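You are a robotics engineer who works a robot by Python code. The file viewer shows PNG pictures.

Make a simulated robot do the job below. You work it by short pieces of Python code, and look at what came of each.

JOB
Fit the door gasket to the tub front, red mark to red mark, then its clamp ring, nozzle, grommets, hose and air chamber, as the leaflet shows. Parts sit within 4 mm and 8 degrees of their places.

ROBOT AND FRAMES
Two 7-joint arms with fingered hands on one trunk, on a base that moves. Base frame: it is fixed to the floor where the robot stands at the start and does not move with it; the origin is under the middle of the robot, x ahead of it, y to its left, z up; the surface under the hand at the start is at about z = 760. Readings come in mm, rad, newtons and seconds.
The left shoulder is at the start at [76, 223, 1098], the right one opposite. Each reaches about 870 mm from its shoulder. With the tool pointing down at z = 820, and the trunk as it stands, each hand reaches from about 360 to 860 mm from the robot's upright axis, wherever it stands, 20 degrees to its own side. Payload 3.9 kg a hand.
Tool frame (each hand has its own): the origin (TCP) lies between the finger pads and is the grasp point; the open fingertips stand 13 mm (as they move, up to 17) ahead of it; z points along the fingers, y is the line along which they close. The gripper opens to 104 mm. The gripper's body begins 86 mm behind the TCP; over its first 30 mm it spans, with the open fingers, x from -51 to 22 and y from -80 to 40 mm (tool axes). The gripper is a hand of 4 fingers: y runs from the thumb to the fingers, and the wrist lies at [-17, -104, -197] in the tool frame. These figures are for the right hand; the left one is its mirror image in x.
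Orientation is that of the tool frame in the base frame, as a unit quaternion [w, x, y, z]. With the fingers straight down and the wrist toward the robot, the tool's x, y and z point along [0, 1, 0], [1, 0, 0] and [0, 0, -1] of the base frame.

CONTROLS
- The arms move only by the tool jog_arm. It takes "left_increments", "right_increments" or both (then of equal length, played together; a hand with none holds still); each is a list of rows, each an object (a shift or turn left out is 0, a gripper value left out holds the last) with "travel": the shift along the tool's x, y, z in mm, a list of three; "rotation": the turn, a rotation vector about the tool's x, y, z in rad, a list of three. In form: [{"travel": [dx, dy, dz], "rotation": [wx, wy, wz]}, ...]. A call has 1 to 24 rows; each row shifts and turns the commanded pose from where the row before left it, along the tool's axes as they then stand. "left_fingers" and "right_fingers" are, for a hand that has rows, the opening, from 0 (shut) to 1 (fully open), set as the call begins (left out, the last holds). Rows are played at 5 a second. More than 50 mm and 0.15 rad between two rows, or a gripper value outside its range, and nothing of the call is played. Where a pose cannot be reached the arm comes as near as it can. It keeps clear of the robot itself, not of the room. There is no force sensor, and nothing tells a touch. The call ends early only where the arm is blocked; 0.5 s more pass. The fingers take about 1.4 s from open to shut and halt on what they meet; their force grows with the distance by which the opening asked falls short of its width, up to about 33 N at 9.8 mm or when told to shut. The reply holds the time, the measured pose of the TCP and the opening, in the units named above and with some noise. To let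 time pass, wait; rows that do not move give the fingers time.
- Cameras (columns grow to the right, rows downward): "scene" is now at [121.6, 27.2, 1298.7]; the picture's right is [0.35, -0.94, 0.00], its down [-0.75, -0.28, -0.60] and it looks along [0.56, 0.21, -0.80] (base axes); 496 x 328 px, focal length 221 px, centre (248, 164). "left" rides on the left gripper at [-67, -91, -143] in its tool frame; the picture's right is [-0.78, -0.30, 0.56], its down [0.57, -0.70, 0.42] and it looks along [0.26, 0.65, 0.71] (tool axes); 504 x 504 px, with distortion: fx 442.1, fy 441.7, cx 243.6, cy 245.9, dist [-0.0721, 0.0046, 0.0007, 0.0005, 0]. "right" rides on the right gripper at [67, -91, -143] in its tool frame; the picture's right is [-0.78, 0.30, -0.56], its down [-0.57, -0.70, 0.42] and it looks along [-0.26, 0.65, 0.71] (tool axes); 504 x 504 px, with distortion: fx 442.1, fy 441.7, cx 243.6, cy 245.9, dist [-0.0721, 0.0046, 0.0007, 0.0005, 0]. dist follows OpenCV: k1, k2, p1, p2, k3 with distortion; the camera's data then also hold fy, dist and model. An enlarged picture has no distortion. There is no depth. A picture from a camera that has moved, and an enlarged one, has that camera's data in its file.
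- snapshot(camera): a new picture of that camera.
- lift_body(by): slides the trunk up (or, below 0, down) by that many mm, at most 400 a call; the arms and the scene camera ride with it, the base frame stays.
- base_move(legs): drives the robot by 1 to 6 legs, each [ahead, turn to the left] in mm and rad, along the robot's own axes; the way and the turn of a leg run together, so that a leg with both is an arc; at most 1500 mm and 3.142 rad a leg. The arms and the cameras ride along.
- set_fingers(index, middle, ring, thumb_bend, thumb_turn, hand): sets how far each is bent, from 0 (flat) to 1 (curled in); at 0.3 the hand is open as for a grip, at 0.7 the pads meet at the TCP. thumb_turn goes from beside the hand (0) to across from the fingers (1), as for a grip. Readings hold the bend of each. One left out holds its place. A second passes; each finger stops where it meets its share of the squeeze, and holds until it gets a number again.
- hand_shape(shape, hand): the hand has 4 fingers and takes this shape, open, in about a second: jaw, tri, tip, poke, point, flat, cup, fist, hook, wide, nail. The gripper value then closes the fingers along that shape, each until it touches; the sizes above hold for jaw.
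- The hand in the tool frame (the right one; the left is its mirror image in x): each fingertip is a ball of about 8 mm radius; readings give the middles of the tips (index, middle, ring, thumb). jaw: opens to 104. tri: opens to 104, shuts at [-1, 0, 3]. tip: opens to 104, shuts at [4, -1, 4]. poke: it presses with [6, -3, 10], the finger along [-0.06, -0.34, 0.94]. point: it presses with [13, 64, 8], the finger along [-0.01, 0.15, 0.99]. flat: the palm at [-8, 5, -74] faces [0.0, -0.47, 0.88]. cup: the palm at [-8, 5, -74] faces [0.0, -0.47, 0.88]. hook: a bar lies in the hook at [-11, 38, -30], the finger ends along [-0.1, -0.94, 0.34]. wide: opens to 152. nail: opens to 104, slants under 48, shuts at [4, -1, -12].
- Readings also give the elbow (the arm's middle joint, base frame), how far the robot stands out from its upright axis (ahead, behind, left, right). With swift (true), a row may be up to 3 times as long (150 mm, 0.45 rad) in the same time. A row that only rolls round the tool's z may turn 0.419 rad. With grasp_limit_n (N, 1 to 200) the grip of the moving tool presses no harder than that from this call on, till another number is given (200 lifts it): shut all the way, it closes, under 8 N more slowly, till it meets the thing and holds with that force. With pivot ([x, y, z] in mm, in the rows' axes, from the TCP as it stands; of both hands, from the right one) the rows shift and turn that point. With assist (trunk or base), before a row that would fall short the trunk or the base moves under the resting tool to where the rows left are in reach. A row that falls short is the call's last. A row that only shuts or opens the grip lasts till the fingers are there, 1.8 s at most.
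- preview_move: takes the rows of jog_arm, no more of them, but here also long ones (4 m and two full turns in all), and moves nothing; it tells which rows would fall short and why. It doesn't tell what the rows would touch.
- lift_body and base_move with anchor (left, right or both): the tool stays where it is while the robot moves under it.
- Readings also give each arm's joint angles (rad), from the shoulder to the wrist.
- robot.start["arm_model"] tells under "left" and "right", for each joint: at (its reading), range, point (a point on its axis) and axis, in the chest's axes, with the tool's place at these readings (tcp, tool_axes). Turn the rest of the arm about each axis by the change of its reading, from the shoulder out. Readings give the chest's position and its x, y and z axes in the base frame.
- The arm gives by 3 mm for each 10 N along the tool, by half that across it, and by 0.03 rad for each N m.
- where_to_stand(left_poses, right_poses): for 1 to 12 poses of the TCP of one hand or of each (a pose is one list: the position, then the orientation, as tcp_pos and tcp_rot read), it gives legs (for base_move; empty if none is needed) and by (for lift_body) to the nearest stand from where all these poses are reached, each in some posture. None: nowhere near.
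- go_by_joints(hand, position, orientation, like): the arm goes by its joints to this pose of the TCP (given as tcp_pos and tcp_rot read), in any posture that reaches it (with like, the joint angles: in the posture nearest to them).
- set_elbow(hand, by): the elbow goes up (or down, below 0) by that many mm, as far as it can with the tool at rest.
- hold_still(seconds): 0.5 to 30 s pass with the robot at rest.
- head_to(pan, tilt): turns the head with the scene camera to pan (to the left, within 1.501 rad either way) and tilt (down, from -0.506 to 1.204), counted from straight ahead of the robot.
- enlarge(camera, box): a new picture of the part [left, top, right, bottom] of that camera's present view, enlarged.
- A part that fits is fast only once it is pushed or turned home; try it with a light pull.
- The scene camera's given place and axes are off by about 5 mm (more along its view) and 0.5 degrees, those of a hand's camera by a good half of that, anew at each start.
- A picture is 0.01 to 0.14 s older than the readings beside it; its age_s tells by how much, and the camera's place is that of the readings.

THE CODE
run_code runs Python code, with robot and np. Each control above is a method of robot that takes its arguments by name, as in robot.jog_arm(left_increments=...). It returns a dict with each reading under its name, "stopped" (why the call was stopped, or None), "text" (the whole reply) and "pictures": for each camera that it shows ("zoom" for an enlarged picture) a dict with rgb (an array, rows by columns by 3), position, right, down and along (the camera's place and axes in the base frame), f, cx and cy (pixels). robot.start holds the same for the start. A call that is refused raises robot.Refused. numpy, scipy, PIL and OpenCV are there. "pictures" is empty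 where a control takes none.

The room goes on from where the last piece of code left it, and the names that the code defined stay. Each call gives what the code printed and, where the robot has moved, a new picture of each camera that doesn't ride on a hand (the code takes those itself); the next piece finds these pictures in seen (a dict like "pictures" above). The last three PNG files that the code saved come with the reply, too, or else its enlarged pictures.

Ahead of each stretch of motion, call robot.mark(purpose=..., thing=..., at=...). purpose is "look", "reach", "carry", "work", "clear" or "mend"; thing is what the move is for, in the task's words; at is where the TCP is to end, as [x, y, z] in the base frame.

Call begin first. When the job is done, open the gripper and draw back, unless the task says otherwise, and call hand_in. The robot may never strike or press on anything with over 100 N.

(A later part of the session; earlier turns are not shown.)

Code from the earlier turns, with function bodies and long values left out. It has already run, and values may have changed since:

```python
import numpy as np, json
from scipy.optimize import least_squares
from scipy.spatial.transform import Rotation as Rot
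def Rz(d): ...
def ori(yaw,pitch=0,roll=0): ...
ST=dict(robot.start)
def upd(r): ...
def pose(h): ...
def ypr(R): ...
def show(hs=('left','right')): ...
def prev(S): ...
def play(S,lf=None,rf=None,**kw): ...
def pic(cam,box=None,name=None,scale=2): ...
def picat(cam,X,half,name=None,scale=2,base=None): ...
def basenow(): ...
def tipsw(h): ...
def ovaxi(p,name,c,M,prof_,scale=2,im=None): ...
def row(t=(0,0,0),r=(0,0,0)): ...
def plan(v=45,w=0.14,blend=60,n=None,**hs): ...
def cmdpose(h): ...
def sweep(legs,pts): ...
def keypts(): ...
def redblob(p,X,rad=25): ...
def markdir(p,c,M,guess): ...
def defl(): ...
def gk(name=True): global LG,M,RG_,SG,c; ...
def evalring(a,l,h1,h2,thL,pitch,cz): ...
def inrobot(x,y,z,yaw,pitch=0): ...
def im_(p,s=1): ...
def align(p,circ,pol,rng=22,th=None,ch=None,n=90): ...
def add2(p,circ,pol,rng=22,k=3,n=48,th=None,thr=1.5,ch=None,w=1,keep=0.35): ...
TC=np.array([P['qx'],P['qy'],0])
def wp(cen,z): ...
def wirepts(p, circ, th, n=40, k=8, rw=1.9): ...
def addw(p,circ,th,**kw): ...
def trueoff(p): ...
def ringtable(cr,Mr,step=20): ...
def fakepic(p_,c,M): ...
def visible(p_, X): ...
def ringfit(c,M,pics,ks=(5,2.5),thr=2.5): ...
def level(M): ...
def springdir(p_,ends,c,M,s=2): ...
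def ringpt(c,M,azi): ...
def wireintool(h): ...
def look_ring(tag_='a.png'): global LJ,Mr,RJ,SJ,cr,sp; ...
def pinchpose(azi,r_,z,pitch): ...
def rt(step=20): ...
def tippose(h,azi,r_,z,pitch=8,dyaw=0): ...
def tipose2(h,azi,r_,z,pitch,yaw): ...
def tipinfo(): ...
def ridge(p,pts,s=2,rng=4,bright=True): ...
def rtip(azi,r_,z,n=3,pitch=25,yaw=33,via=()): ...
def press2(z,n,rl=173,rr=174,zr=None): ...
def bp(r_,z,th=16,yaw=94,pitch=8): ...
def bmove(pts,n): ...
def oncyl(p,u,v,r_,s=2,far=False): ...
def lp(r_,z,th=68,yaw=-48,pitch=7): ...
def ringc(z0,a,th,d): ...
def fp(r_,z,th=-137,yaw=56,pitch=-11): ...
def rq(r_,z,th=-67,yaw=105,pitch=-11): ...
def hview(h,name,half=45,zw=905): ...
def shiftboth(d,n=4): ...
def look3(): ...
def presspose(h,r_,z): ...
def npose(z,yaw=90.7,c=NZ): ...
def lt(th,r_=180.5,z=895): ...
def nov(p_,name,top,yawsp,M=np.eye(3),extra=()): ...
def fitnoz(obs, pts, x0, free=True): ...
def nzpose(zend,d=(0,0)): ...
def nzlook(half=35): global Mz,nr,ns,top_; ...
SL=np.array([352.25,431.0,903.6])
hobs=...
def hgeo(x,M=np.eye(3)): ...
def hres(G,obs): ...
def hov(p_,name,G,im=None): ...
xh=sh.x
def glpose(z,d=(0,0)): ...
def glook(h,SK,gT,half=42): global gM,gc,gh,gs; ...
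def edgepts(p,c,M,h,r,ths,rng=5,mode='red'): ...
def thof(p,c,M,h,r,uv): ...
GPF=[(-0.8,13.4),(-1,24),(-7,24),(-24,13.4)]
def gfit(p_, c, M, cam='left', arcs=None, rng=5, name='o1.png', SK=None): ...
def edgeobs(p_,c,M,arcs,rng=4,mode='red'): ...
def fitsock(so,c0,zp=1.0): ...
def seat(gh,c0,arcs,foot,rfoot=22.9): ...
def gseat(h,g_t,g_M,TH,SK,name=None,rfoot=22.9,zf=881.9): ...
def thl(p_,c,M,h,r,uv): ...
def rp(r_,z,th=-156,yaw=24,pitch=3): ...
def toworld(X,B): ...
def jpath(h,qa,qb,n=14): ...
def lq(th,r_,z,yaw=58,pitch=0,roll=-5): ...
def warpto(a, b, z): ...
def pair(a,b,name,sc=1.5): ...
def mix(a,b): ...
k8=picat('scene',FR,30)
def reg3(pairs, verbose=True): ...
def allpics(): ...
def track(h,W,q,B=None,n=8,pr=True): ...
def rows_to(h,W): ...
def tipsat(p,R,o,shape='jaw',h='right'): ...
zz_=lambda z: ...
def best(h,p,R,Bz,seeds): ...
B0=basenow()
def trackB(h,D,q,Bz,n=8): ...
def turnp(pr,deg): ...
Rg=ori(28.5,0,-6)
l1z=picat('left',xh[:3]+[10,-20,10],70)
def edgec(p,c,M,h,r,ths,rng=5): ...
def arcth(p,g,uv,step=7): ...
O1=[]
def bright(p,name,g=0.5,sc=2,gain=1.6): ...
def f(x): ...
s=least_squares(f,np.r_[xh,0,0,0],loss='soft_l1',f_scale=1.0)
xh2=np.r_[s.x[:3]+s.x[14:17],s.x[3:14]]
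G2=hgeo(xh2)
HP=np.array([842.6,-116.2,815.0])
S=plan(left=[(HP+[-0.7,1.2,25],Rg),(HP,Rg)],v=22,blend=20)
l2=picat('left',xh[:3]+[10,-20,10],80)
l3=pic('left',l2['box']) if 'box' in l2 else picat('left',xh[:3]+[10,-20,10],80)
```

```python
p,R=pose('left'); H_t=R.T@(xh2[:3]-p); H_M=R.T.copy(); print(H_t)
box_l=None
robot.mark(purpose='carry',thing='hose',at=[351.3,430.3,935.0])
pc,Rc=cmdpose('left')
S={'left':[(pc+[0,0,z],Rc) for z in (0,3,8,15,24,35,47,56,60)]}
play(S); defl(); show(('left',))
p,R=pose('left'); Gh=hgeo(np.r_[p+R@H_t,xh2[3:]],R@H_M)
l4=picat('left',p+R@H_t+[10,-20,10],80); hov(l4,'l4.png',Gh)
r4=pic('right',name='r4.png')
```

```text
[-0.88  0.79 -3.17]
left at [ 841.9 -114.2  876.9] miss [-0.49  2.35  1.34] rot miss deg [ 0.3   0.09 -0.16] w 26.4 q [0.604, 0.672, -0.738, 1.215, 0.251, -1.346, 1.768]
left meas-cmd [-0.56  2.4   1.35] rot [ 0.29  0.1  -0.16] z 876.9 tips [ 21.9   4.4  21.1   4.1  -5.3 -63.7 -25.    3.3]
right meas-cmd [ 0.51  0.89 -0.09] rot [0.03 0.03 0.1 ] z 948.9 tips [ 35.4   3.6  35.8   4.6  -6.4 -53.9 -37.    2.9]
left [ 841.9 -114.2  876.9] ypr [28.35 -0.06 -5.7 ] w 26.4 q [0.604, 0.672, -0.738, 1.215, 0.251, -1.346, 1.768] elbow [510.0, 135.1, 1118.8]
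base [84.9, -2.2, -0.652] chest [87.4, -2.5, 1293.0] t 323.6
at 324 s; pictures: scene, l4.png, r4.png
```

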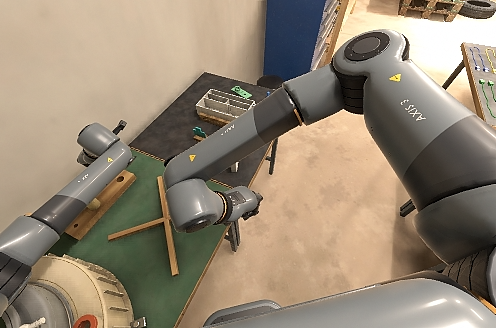

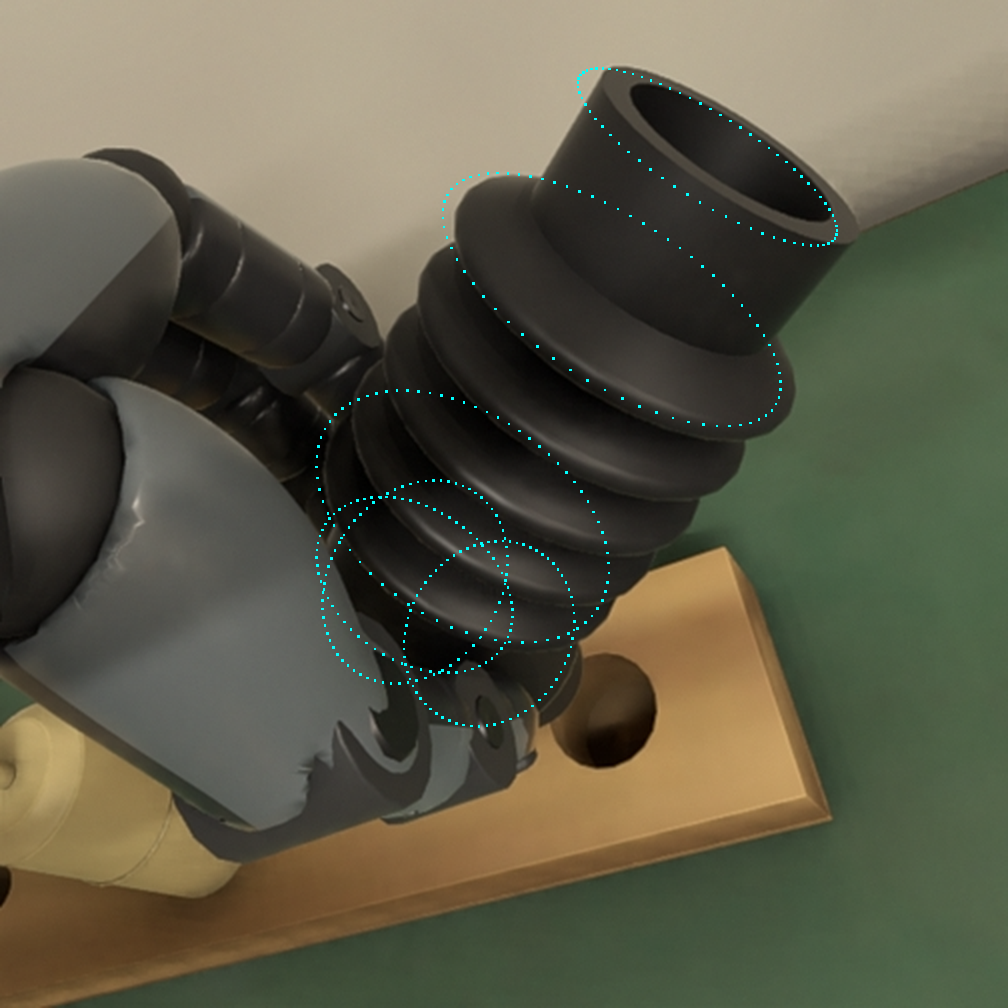

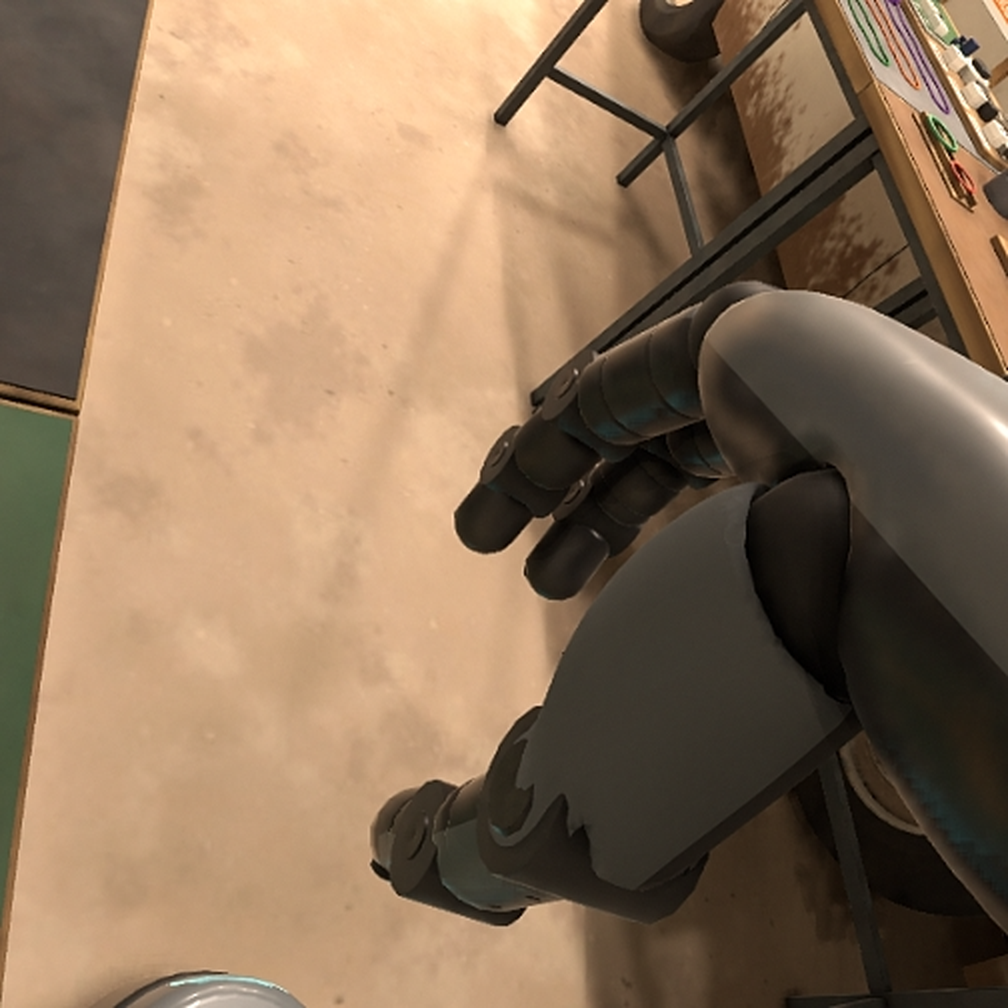

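```python
Bn=basenow(); turn=B0[2]-Bn[2]; print(turn)
pr=turnp((np.array([600,20,1000.]),ori(-20)),-turn); print(pr[0],ypr(pr[1]))
qr=np.array(ST['right_joint angles'])
qr=trackB('right',[cmdpose('right'),pr],qr,Bn)
S=plan(left=[(np.array([822,-110,945.]),ori(18,0,-6)),(np.array([690,-50,1060.]),ori(-40,0,-6))],right=[pr],v=40,w=0.12); prev(S)
```

```text
64.61574984063465
[ 326.97 -456.15 1000.  ] [-84.62   0.     0.  ]
   [ 327. -456. 1000.] -85 0.39 [ 1.64  1.24 -1.84  2.13 -2.12  1.41 -0.97] elbow [  58. -510. 1383.] wrist [ 300. -354. 1197.]
  min 0.39
13 rows: every row is in reach
left fingertips at the last pose, as now bent (base frame): [[700.0, -71.0, 1056.0], [712.0, -55.0, 1054.0], [709.0, -19.0, 1120.0], [670.0, -34.0, 1056.0]]
right fingertips at the last pose, as now bent (base frame): [[340.0, -490.0, 996.0], [320.0, -493.0, 996.0], [297.0, -452.0, 1054.0], [324.0, -419.0, 997.0]]
at 324 s; pictures: scene
```

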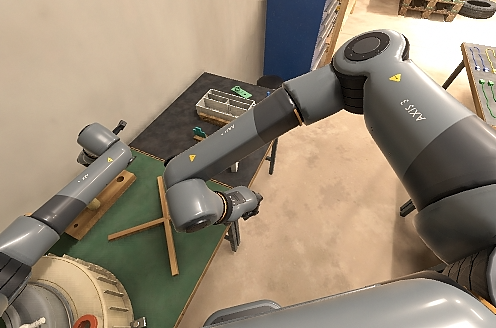

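```python
robot.mark(purpose='carry',thing='hose',at=[351.3,430.3,935.0])
play(S); show()
p,R=pose('left'); Gh=hgeo(np.r_[p+R@H_t,xh2[3:]],R@H_M)
l5=picat('left',p+R@H_t+R@[-22,0,-10],80); hov(l5,'l5.png',Gh)
s5=picat('scene',p+R@H_t+[0,0,-10],75); hov(s5,'s5.png',Gh)
sw,end=sweep([[0,np.radians(turn)]],keypts()); print(end); print(sw[::4].round(0).reshape(len(sw[::4]),-1))
```

```text
left at [ 688.9  -51.4 1059.5] miss [-1.1 -1.4 -0.5] rot miss deg [-0.02 -0.19  0.01] w 26.4 q [-0.12, 1.511, -0.077, 2.267, 1.03, -0.901, 0.806]
right at [ 326.2 -454.8 1000.8] miss [-0.77  1.35  0.8 ] rot miss deg [0.   0.   0.12] w 55.4 q [1.707, 1.216, -1.913, 2.126, -2.098, 1.379, -0.948]
left [ 688.9  -51.4 1059.5] ypr [-39.99  -0.16  -5.89] w 26.4 q [-0.12, 1.511, -0.077, 2.267, 1.03, -0.901, 0.806] elbow [466.3, 352.9, 1270.8]
right [ 326.2 -454.8 1000.8] ypr [-84.5   0.    0. ] w 55.4 q [1.707, 1.216, -1.913, 2.126, -2.098, 1.379, -0.948] elbow [65.1, -506.2, 1393.6]
base [84.9, -2.2, -0.652] chest [86.4, -1.5, 1292.7] t 327.4
(array([ 80.69, -26.5 ]), 10.608112201451334)
[[ 657. -215. 1060.  624. -109. 1253.  534.  230. 1271.  210. -523. 1001.  208. -418. 1198.  -56. -512. 1394.   81.  -27.    0.]
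 [ 684.  -81. 1059.  629.   15. 1253.  465.  325. 1271.  318. -481. 1001.  292. -379. 1198.   56. -530. 1394.   81.  -27.    0.]
 [ 681.   55. 1059.  606.  136. 1253.  377.  402. 1271.  413. -417. 1001.  365. -323. 1198.  169. -523. 1394.   81.  -27.    0.]
 [ 648.  187. 1059.  556.  250. 1253.  274.  458. 1271.  492. -333. 1001.  424. -252. 1198.  278. -491. 1394.   81.  -27.    0.]
 [ 586.  309. 1059.  482.  349. 1253.  161.  488. 1271.  550. -233. 1001.  466. -169. 1198.  377. -435. 1394.   81.  -27.    0.]]
at 327 s; pictures: scene, l5.png, s5.png
```

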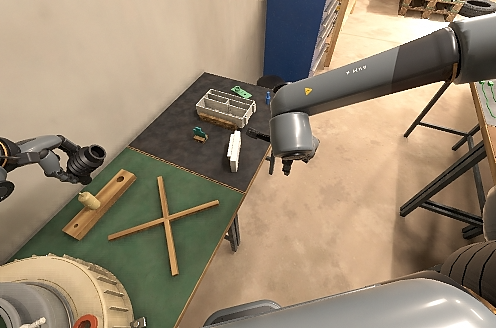

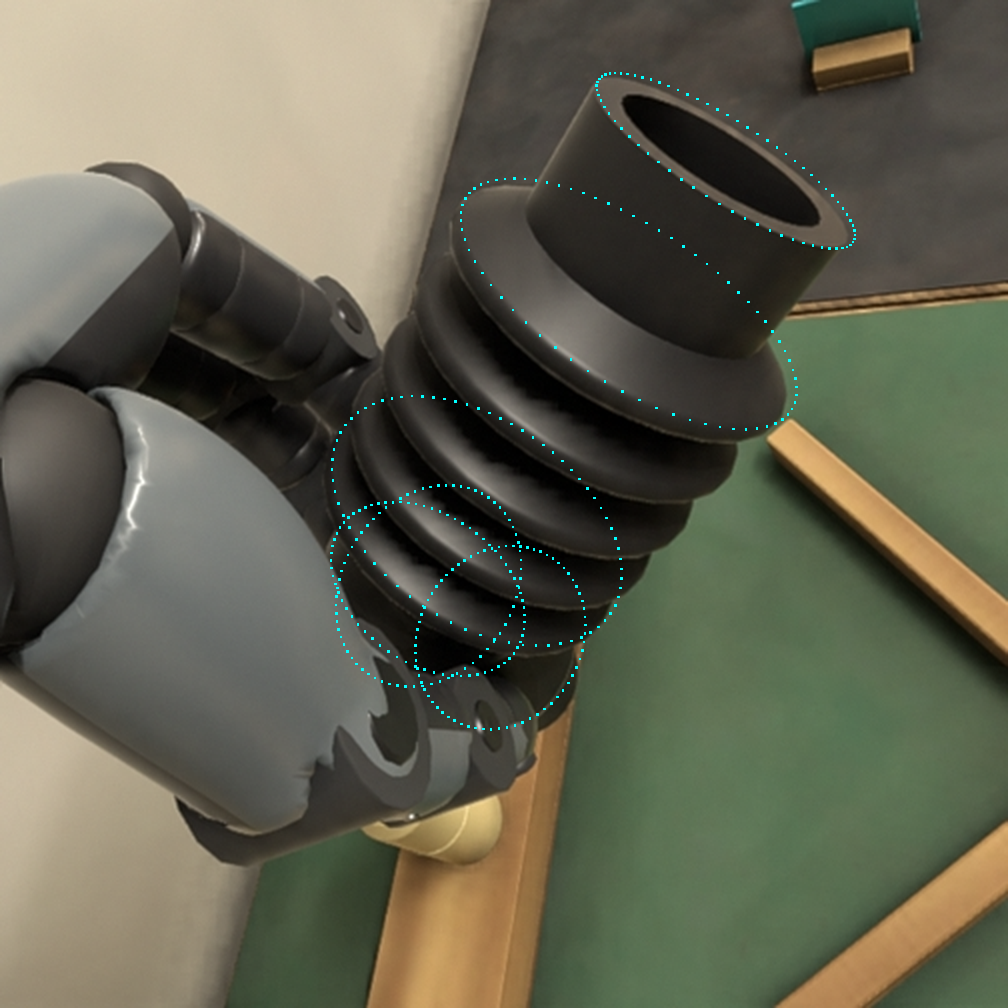

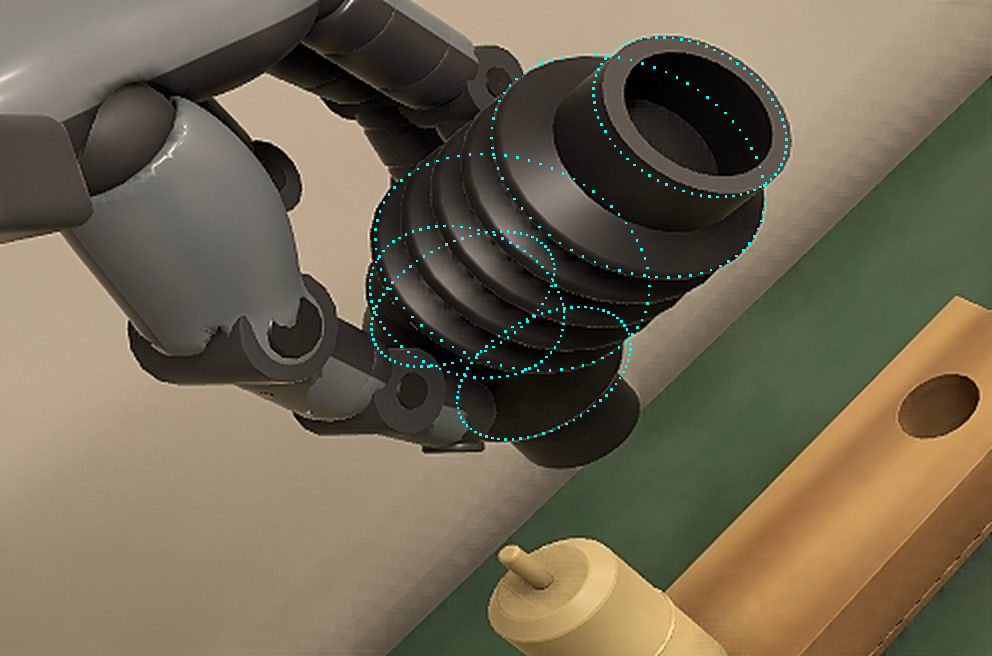

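```python
s5z=picat('scene',p+R@H_t+[0,0,-28],40); im=bright(s5z,None,g=0.8,gain=2.2); im.save('s5b.png'); 
im2=bright(s5z,None,g=0.8,gain=2.2); ovaxi(s5z,'s5c.png',Gh['base'][0],Gh['base'][1],[(-28.15,18.69),(-28.15,12.6),(-48,12.6),(-52,12.6)],im=im2)
l5z=picat('left',p+R@H_t+[0,0,-35],30); bright(l5z,'l5b.png',g=0.8,gain=2.5)
```

```text
at 327 s; pictures: s5b.png, s5c.png, l5b.png
```

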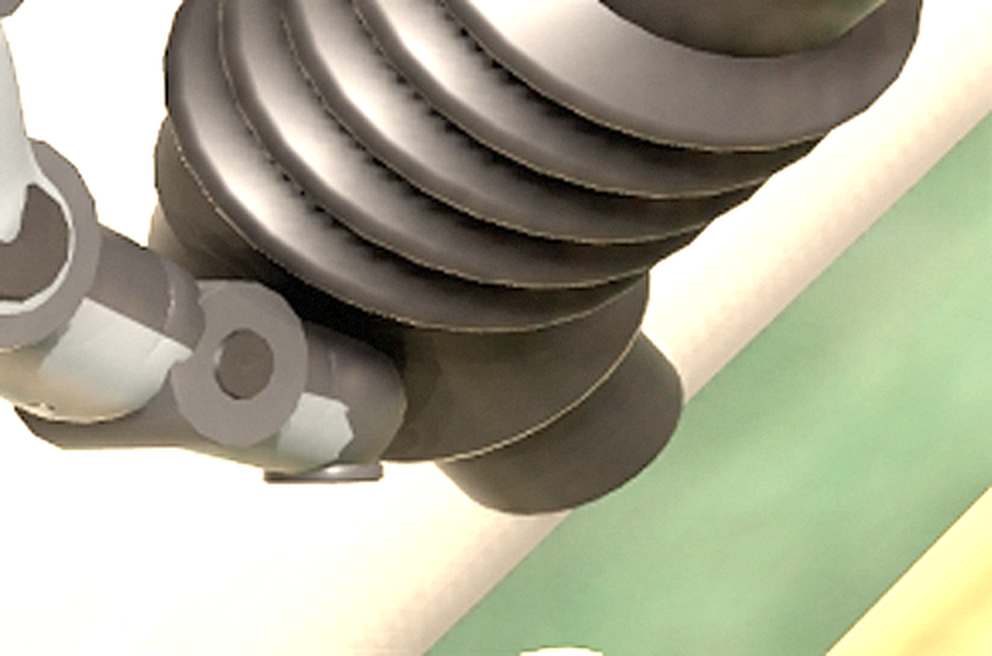

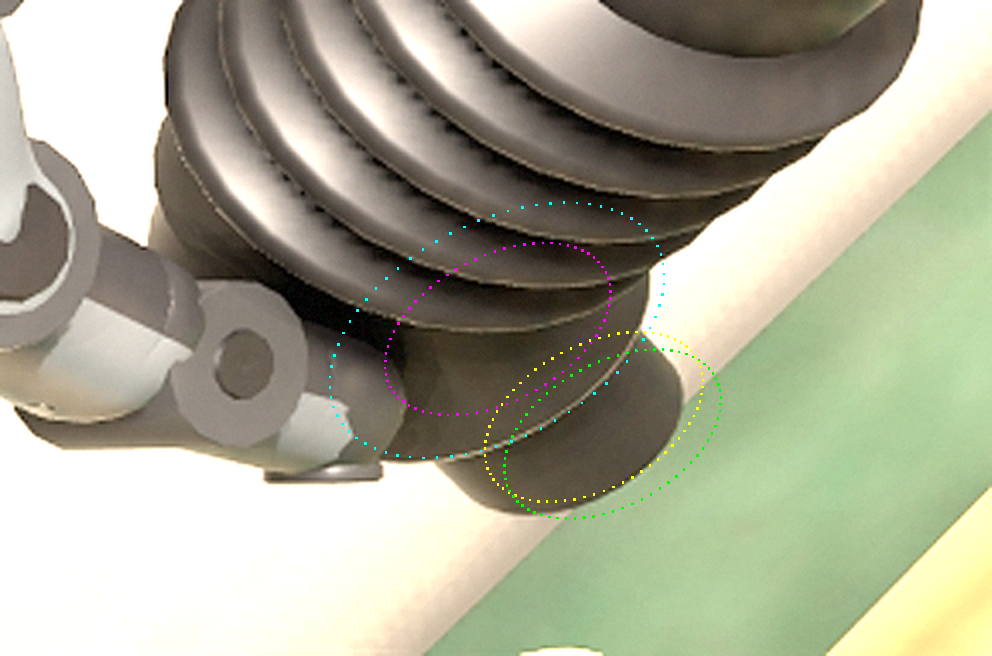

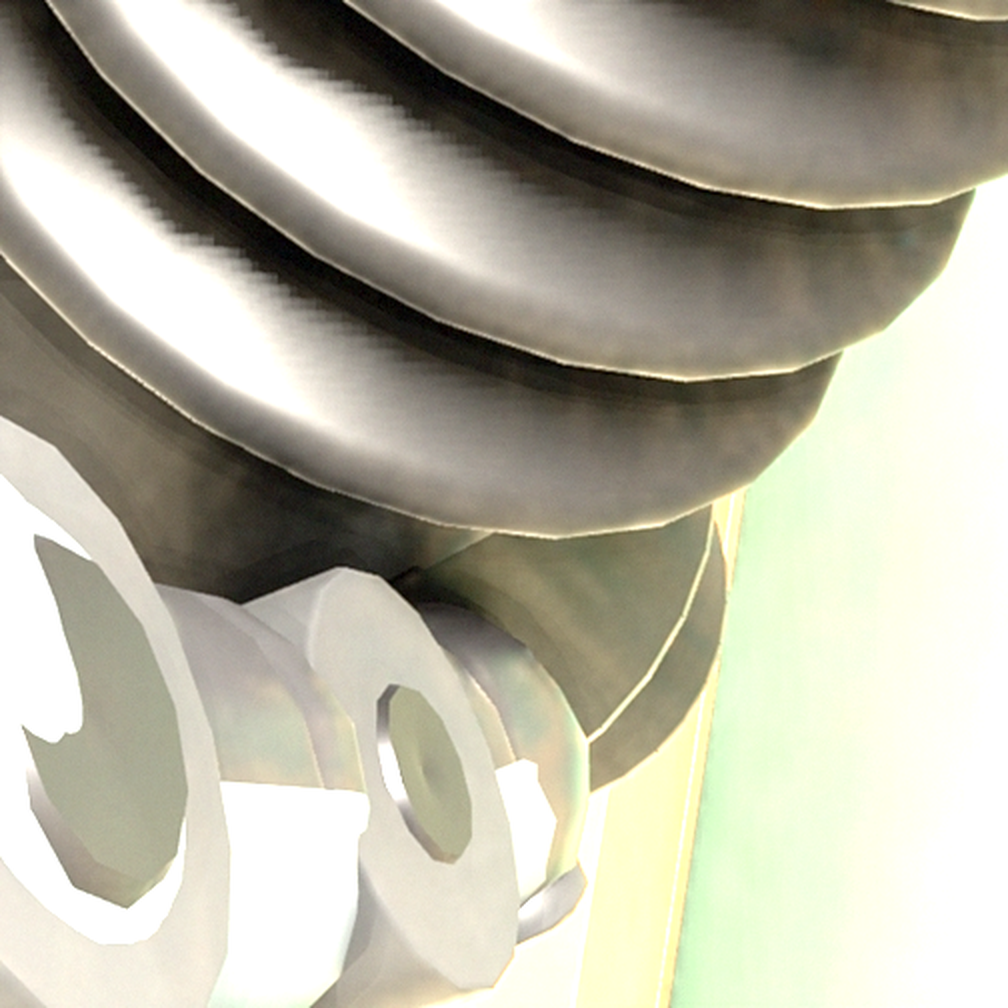

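```python
# shape: el,hbase,htop,rstub,hstem,rstem,Lend,rend,rin,r1pos,pitch,rridge
SH0=np.array([33.8,-28.15,1.8,18.6,-48,12.8,91,18.5,13.5,21.5,11.6,27.0])
def hg(c,M,sh):
    # M: hose frame, x along the branch's azimuth, z up
    d=M@np.array([np.cos(np.radians(sh[0])),0,np.sin(np.radians(sh[0]))]); y=M[:,1]; Mb=np.c_[np.cross(y,d),y,d]
    G=dict(base=(c,M,sh[1],sh[3]),top=(c,M,sh[2],sh[3]),stem=(c,M,sh[4],sh[5]),end=(c,Mb,sh[6],sh[7]),inn=(c,Mb,sh[6],sh[8]))
    for i in range(5): G['r%d'%(i+1)]=(c,Mb,sh[9]+i*sh[10],sh[11])
    return G
def hovb(p_,name,G,keys=None,gain=1.8):
    im=bright(p_,None,g=0.8,gain=gain)
    for k in (keys or G): im=ovaxi(p_,None,G[k][0],G[k][1],[(G[k][2],G[k][3])],im=im)
    im.save(name)
A5={'s5z':(s5z,{'base':[(385,461),(420,462),(470,455),(520,438),(570,408),(610,372),(640,330),(650,295)],'stem':[(475,499),(500,510),(540,515),(590,503),(635,475),(668,440),(682,405),(677,378)],
  'r1':[(172,115),(200,175),(250,238),(320,290),(400,322),(480,331),(560,320),(620,295)],'r5':[(445,5),(520,72),(600,120),(700,148),(780,147),(830,133),(900,80),(918,20)]}),
 'l5z':(l5z,{'base':[(592,740),(650,675),(695,590),(712,520)],'stem':[(594,789),(660,745),(715,665),(725,590)],'r1':[(5,258),(90,345),(220,435),(330,490),(450,527),(555,538),(660,525),(750,485),(810,420),(838,358)]}),
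 'l5':(l5,{'inn':[(622,103),(640,95),(700,115),(770,160),(815,205),(818,222),(795,225),(720,192),(650,143)],'end':[(598,80),(615,73),(680,92),(770,143),(835,200),(853,235),(843,248)],'r5':[(500,186),(465,200),(452,230),(480,290),(560,365),(660,425),(735,441),(780,420),(786,390)],'r1':[(330,545),(380,595),(460,640),(530,656),(580,642)]}),
 's5':(s5,{'inn':[(625,95),(640,62),(680,52),(735,72),(770,120),(765,160),(725,176),(670,162),(635,128)],'end':[(610,60),(660,36),(730,52),(780,105),(788,150)],'base':[(520,440),(570,428),(610,395),(622,355)],'stem':[(530,460),(570,468),(615,450),(638,415)],'r5':[(500,90),(550,60),(600,55),(765,205),(745,255),(700,277)]})}
M0=Rz(xh2[3])
p,R=pose('left'); c5=p+R@H_t; M5=R@H_M@M0
def fitall(groups,sh,poses,free_shape=True,wsh=2.):
    # groups: list of (pose index, pic, {key:uv(2x)}, sigma)
    n=len(poses); m=len(groups)
    def un(x):
        sh_=sh+x[:12]*free_shape; ps=[(poses[i][0]+x[12+6*i:15+6*i],Rot.from_rotvec(x[15+6*i:18+6*i]/50).as_matrix()@poses[i][1]) for i in range(n)]
        return sh_,ps,x[12+6*n:].reshape(m,3)
    def f(x):
        sh_,ps,of=un(x); o=[]
        for j,(i,p_,d,sg) in enumerate(groups):
            G=hg(ps[i][0]+of[j],ps[i][1],sh_); o.append(hres(G,[(p_,k.rstrip('_'),u) for k,u in d.items()])/sg)
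        pri=[x[:12]/wsh,of.ravel()/1.0]+[x[15+6*i:18+6*i]/(poses[i][2] if len(poses[i])>2 else 20) for i in range(n)]
        return np.concatenate(o+pri)
    s=least_squares(f,np.zeros(12+6*n+3*m),loss='soft_l1',f_scale=1.5)
    sh_,ps,of=un(s.x); print('rms',np.sqrt((s.fun**2).mean()).round(2)); return sh_,ps,of
g1=(0,l1z,{'inn':[(676,100),(695,71),(760,90),(830,138),(880,200),(888,232),(865,250),(800,228),(720,168)],'end':[(645,72),(680,49),(760,74),(840,128),(900,205),(919,250)],'r5':np.vstack([O1[1][2],O1[2][2]]),'r1':np.vstack([O1[3][2],O1[4][2]]),'top':O1[5][2][1:-3],'base':O1[6][2]},0.3)
groups=[g1]+[(1,v[0],v[1],0.3) for v in A5.values()]
SH,ps,of=fitall(groups,SH0,[(xh2[:3],M0,np.array([.5,.5,5])),(c5,M5)])
print(SH.round(2)); print(of.round(2))
for c_,M_ in ps[:2]: print(c_.round(2),'tilt',np.degrees(M_[:2,2]).round(2),'az',np.degrees(np.arctan2(M_[1,0],M_[0,0])).round(2))
hovb(s5z,'a.png',hg(ps[1][0]+of[1],ps[1][1],SH)); hovb(l5z,'b.png',hg(ps[1][0]+of[2],ps[1][1],SH)); hovb(l5,'c.png',hg(ps[1][0]+of[3],ps[1][1],SH))
```

```text
rms 1.03
[ 36.28 -28.29   1.75  19.15 -49.77  12.62  92.74  18.9   14.68  20.84  11.97  27.08]
[[ 0.   -0.    0.  ]
 [ 0.42 -0.49 -0.48]
 [-0.1   0.32  0.02]
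 [ 0.41  0.62 -0.  ]
 [-0.78 -0.43  0.47]]
[ 844.97 -116.09  815.14] tilt [ 1.33 -1.18] az -62.36
[ 690.86  -50.89 1061.88] tilt [-1.74 -2.34] az -129.78
at 327 s; pictures: a.png, b.png, c.png
```

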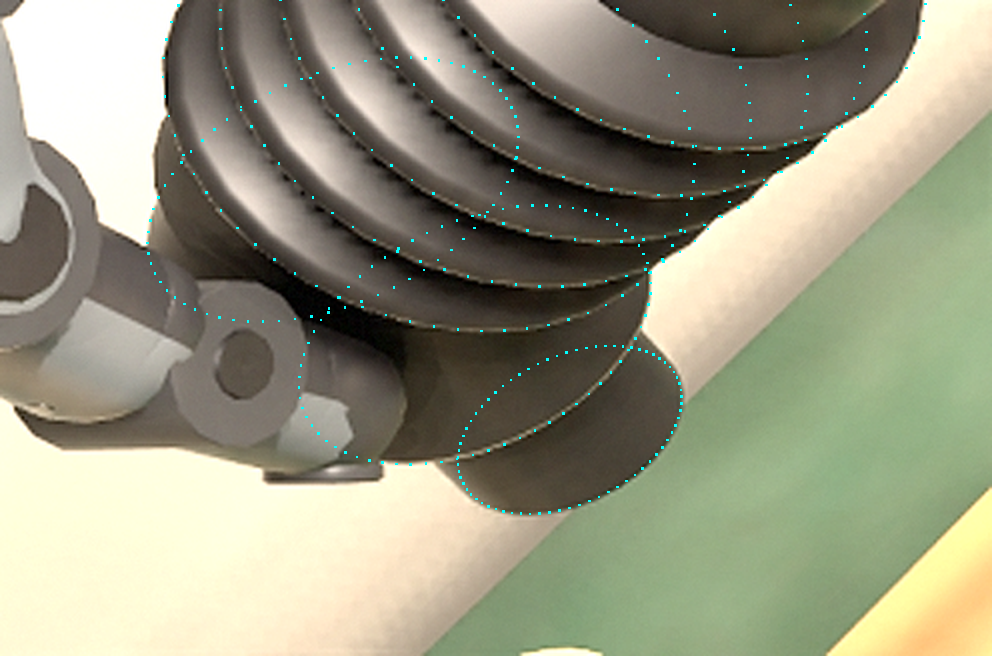

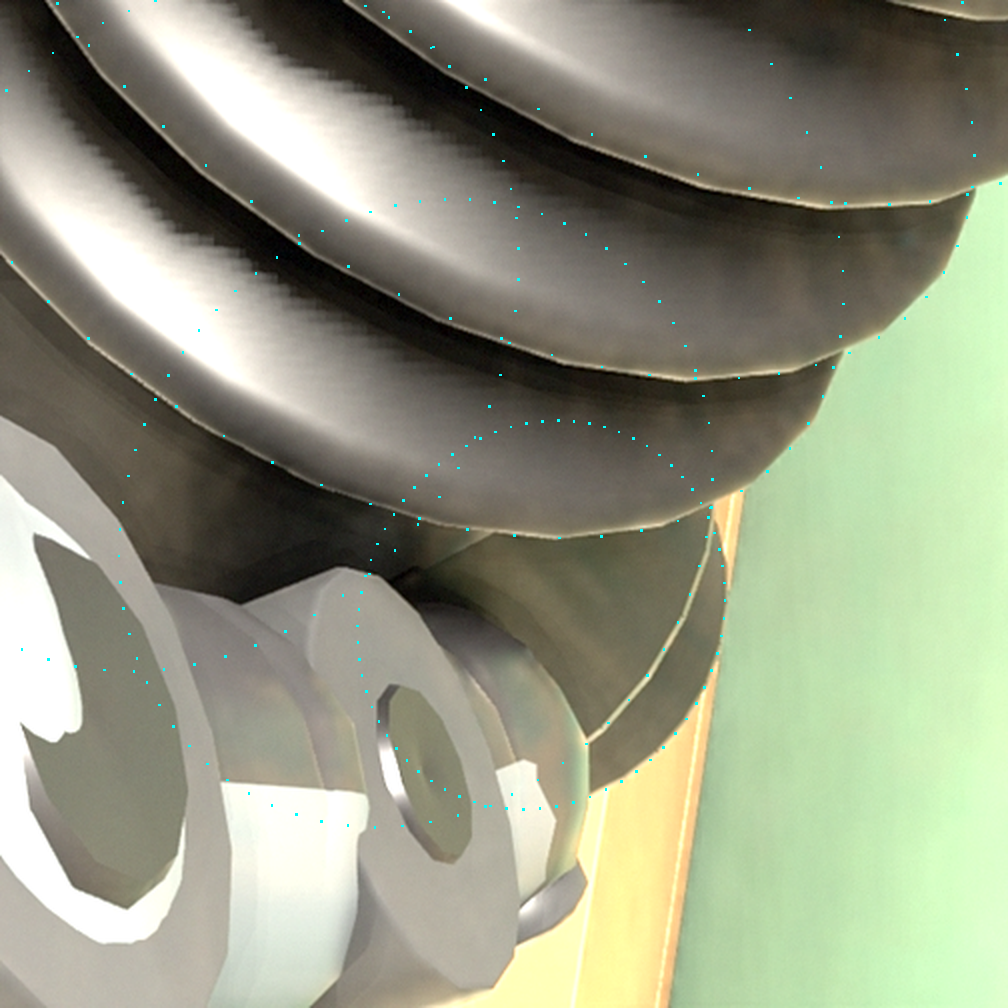

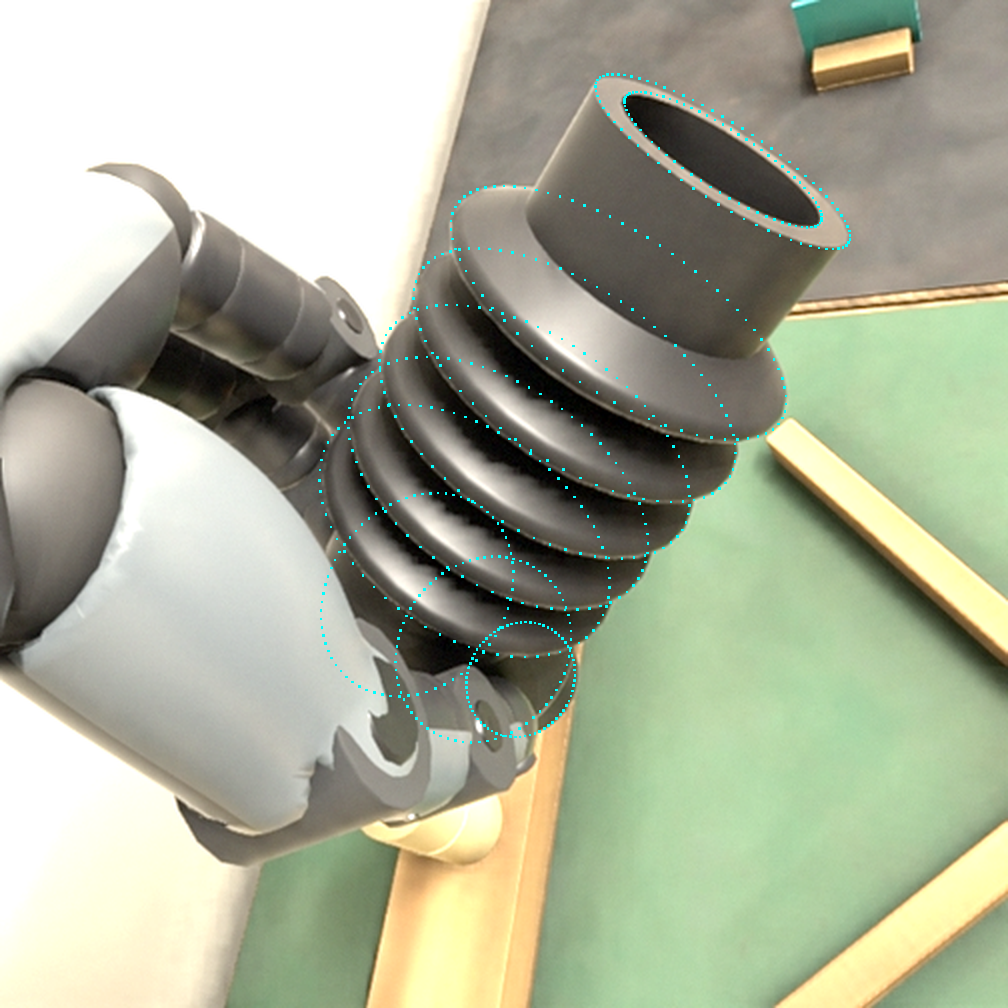

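```python
p,R=pose('left'); H_t=R.T@(ps[1][0]-p); H_M=R.T@ps[1][1]; print(H_t,H_M.round(3))
print('ref',k8['position'],np.degrees(np.arctan2(k8['along'][1],k8['along'][0])),k8.get('head'))
print([k for k in k8 if k!='rgb'])
robot.mark(purpose='carry',thing='hose',at=[351.3,430.3,935.0])
r=upd(robot.base_move(legs=[[0,float(np.radians(turn))]])); print(r['stopped']); show(); print(basenow())
```

```text
[ 1.39  1.18 -2.54] [[-0.99  0.   -0.15]
 [ 0.    1.    0.01]
 [ 0.15  0.01 -0.99]]
ref [ 206.8   42.1 1495.5] 15.6393246566012 None
['position', 'right', 'down', 'along', 'f', 'cx', 'cy', 'age_s', 'cam', 'poses', 'tips', 'sid', 'M']
None
left [ 389.1  522.3 1058.9] ypr [24.69 -0.12 -5.92] w 26.4 q [-0.119, 1.511, -0.077, 2.267, 1.03, -0.899, 0.805] elbow [-72.6, 490.9, 1272.8]
right [598.5  20.1 999.8] ypr [-19.79   0.16  -0.03] w 55.4 q [1.705, 1.216, -1.913, 2.126, -2.098, 1.379, -0.948] elbow [535.3, -238.7, 1394.4]
base [88.8, -2.9, 0.471] chest [86.7, -1.8, 1292.7] t 330.8
(86.7, -1.8, 27.392693270709273, 1292.7)
at 331 s; pictures: scene
```

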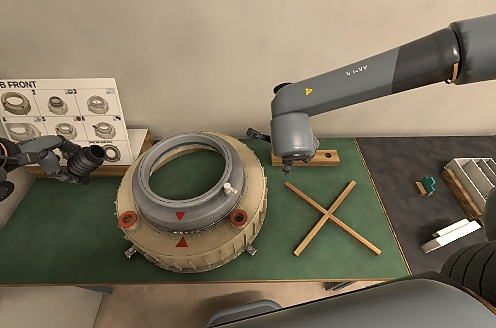

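```python
a=pic('scene',[50,110,140,170],'a.png')
gl=picat('scene',np.array([351.3,430.3,905]),45); c=np.array([351.3,430.3,913.]); ovaxi(gl,'b.png',c,np.eye(3),GPF)
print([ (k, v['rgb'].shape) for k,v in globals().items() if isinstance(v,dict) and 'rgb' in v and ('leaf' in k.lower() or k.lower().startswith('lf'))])
import os; print([f for f in os.listdir('.') if 'leaf' in f.lower() or f.startswith('lf')])
```

```text
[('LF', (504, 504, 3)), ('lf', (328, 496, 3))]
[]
at 331 s; pictures: a.png, b.png
```

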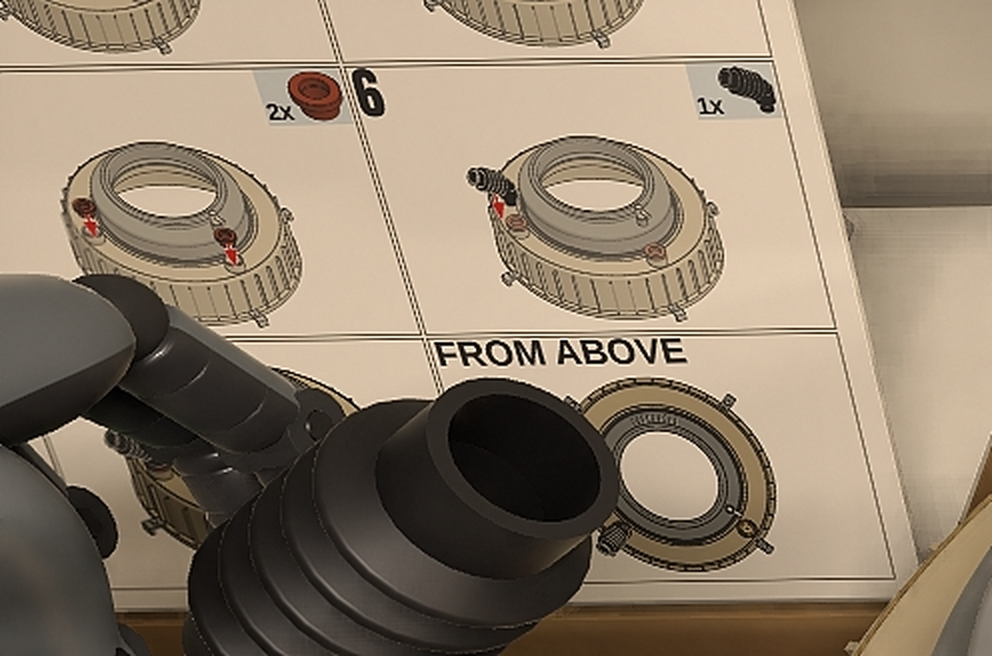

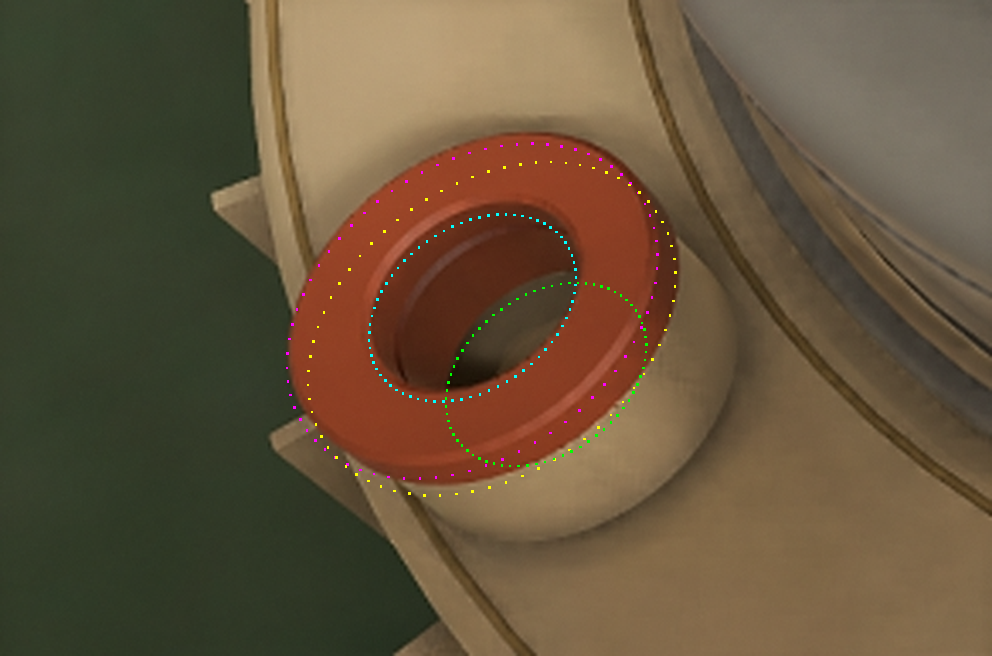

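```python
GT=np.array([351.5,431.0,913.0]); AZ=np.degrees(np.arctan2(GT[1]-TC[1],GT[0]-TC[0])); print(AZ, np.degrees(np.arctan2(SL[1]-TC[1],SL[0]-TC[0])))
AZ=148.7
def hpose(gap,GT=GT): 
    Rs=Rz(AZ)@H_M.T; c=GT+[0,0,-SH[4]+gap]; return c-Rs@H_t,Rs
hv=hpose(12); print(hv[0],ypr(hv[1]))
W=[(np.array([358,470,1025.]),ori(-65,0,-7)),(hv[0]+[0,3,18],hv[1]),hv]
q=trackB('left',[cmdpose('left')]+W+[hpose(-21.5)],np.array(ST['left_joint angles']),basenow())
S=plan(left=W,v=40,w=0.13,blend=30); prev(S)
```

```text
148.82500321372365 148.71810609734166
[350.6  432.92 972.47] [-121.51   -0.34   -8.81]
   [ 358.  470. 1025.] -65 0.53 [ 0.37  1.29 -0.33  1.88  1.97 -1.47 -1.07] elbow [   6.  510. 1226.] wrist [ 351.  582. 1218.]
   [351. 436. 990.] -122 0.34 [ 1.07  1.25 -1.22  1.8   2.09 -1.67 -1.81] elbow [ 111.  520. 1289.] wrist [ 446.  502. 1182.]
   [351. 433. 972.] -122 0.4 [ 1.11  1.23 -1.32  1.78  2.09 -1.61 -1.83] elbow [ 118.  519. 1291.] wrist [ 446.  499. 1164.]
   [351. 433. 939.] -122 0.43 [ 1.05  1.18 -1.31  1.73  2.03 -1.58 -1.86] elbow [ 123.  516. 1271.] wrist [ 446.  499. 1130.]
  min 0.28
23 rows: every row is in reach
left fingertips at the last pose, as now bent (base frame): [[331.0, 419.0, 970.0], [348.0, 409.0, 968.0], [387.0, 417.0, 1031.0], [363.0, 454.0, 969.0]]
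at 331 s; pictures: scene
```

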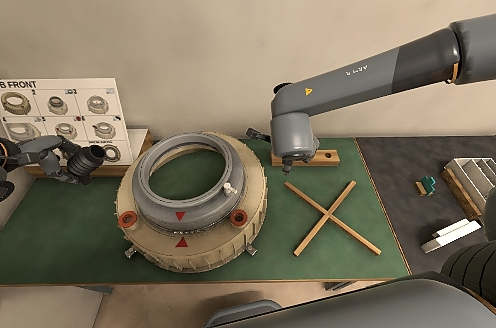

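```python
robot.mark(purpose='carry',thing='hose',at=[float(v) for v in hpose(-21.5)[0]])
play(S); show(('left',))
def hnow():
    p,R=pose('left'); return p+R@H_t,R@H_M
c,M=hnow(); Gh=hg(c,M,SH)
s6=picat('scene',GT+[-15,10,45],90); im=bright(s6,None,g=0.8,gain=1.4)
for k in ['base','stem','top','r1','r5','end']: im=ovaxi(s6,None,Gh[k][0],Gh[k][1],[(Gh[k][2],Gh[k][3])],im=im)
ovaxi(s6,'a.png',GT,np.eye(3),GPF[:3],im=im)
l6=picat('left',GT+[0,0,10],45); im=bright(l6,None,g=0.8,gain=1.4)
for k in ['base','stem']: im=ovaxi(l6,None,Gh[k][0],Gh[k][1],[(Gh[k][2],Gh[k][3])],im=im)
ovaxi(l6,'b.png',GT,np.eye(3),GPF[:3],im=im)
```

```text
left at [349.7 431.2 971.2] miss [-0.9  -1.72 -1.27] rot miss deg [-0.2   0.09  0.24] w 26.5 q [0.754, 1.121, -0.857, 1.789, 1.897, -1.819, -1.738]
left [349.7 431.2 971.2] ypr [-121.26   -0.55   -8.78] w 26.5 q [0.754, 1.121, -0.857, 1.789, 1.897, -1.819, -1.738] elbow [97.8, 512.4, 1224.2]
base [88.8, -2.9, 0.471] chest [87.7, -1.8, 1295.4] t 336.4
at 336 s; pictures: scene, a.png, b.png
```

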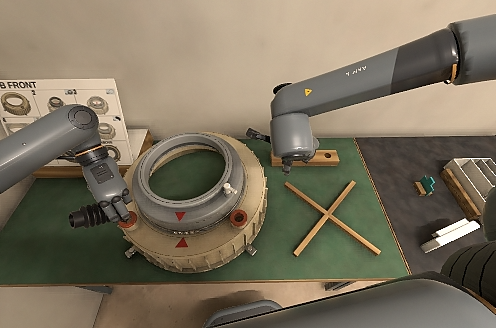

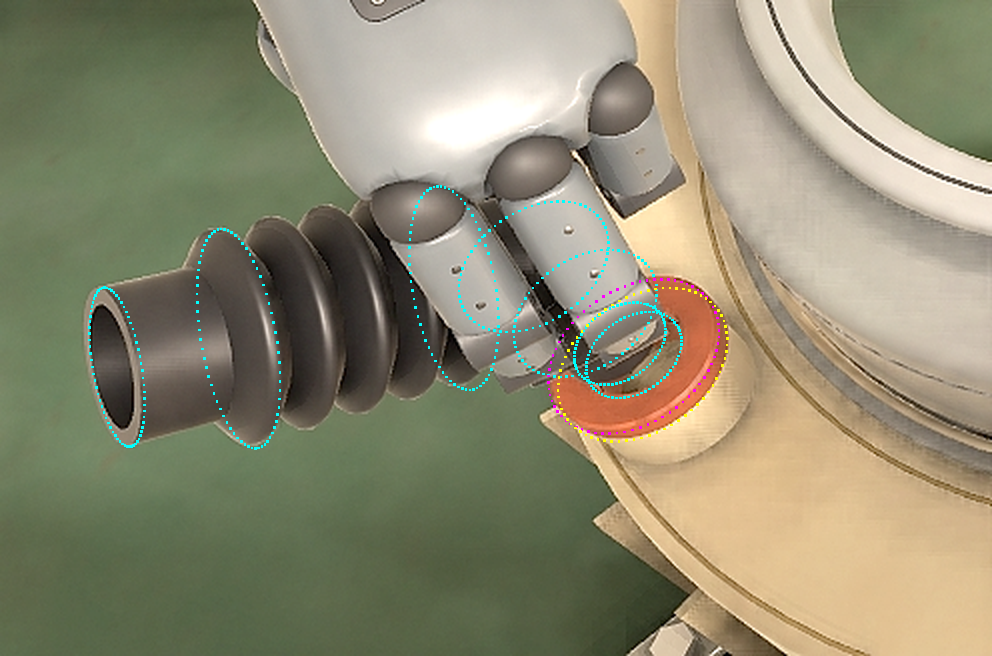

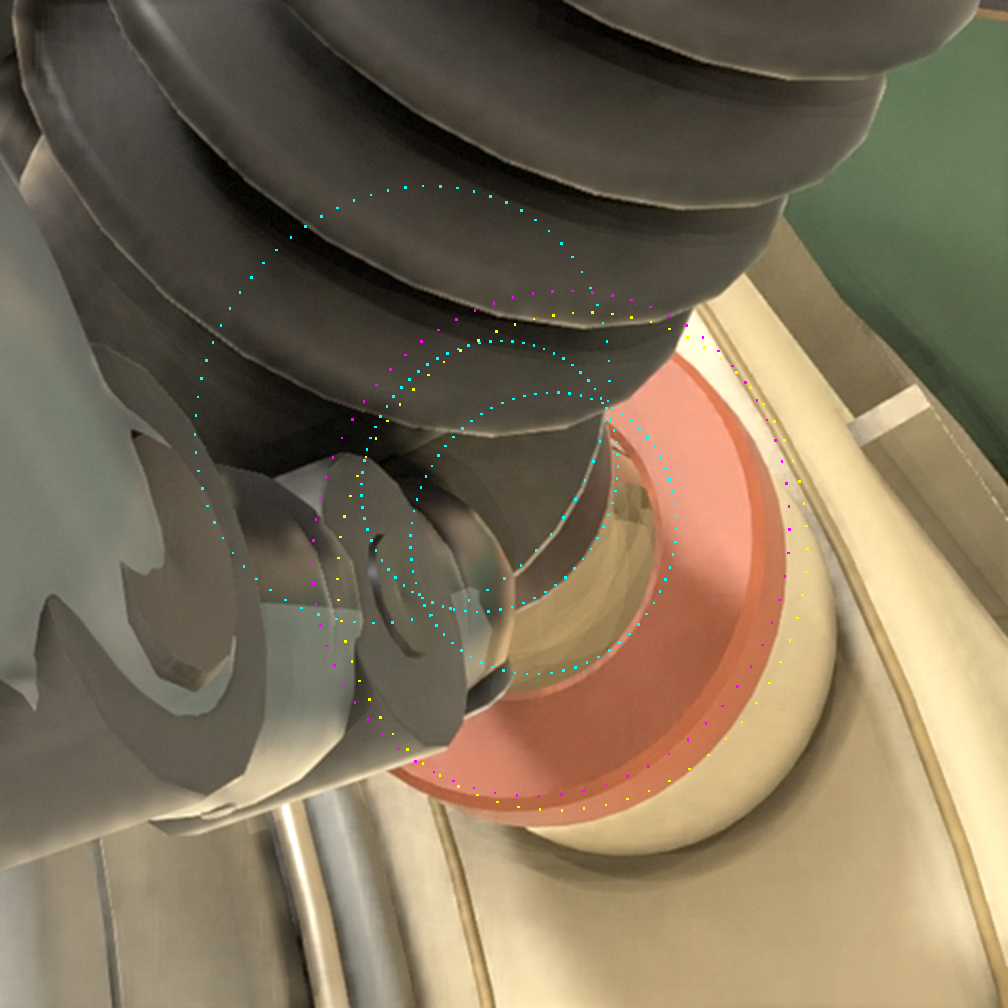

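```python
s6z=picat('scene',GT+[0,0,5],35); bright(s6z,'a.png',g=0.8,gain=1.6)
s6w=picat('scene',GT+[-25,18,55],62); bright(s6w,'b.png',g=0.8,gain=1.6)
l6w=picat('left',GT+[-15,10,50],85); bright(l6w,'c.png',g=0.8,gain=1.6)
```

```text
at 336 s; pictures: a.png, b.png, c.png
```

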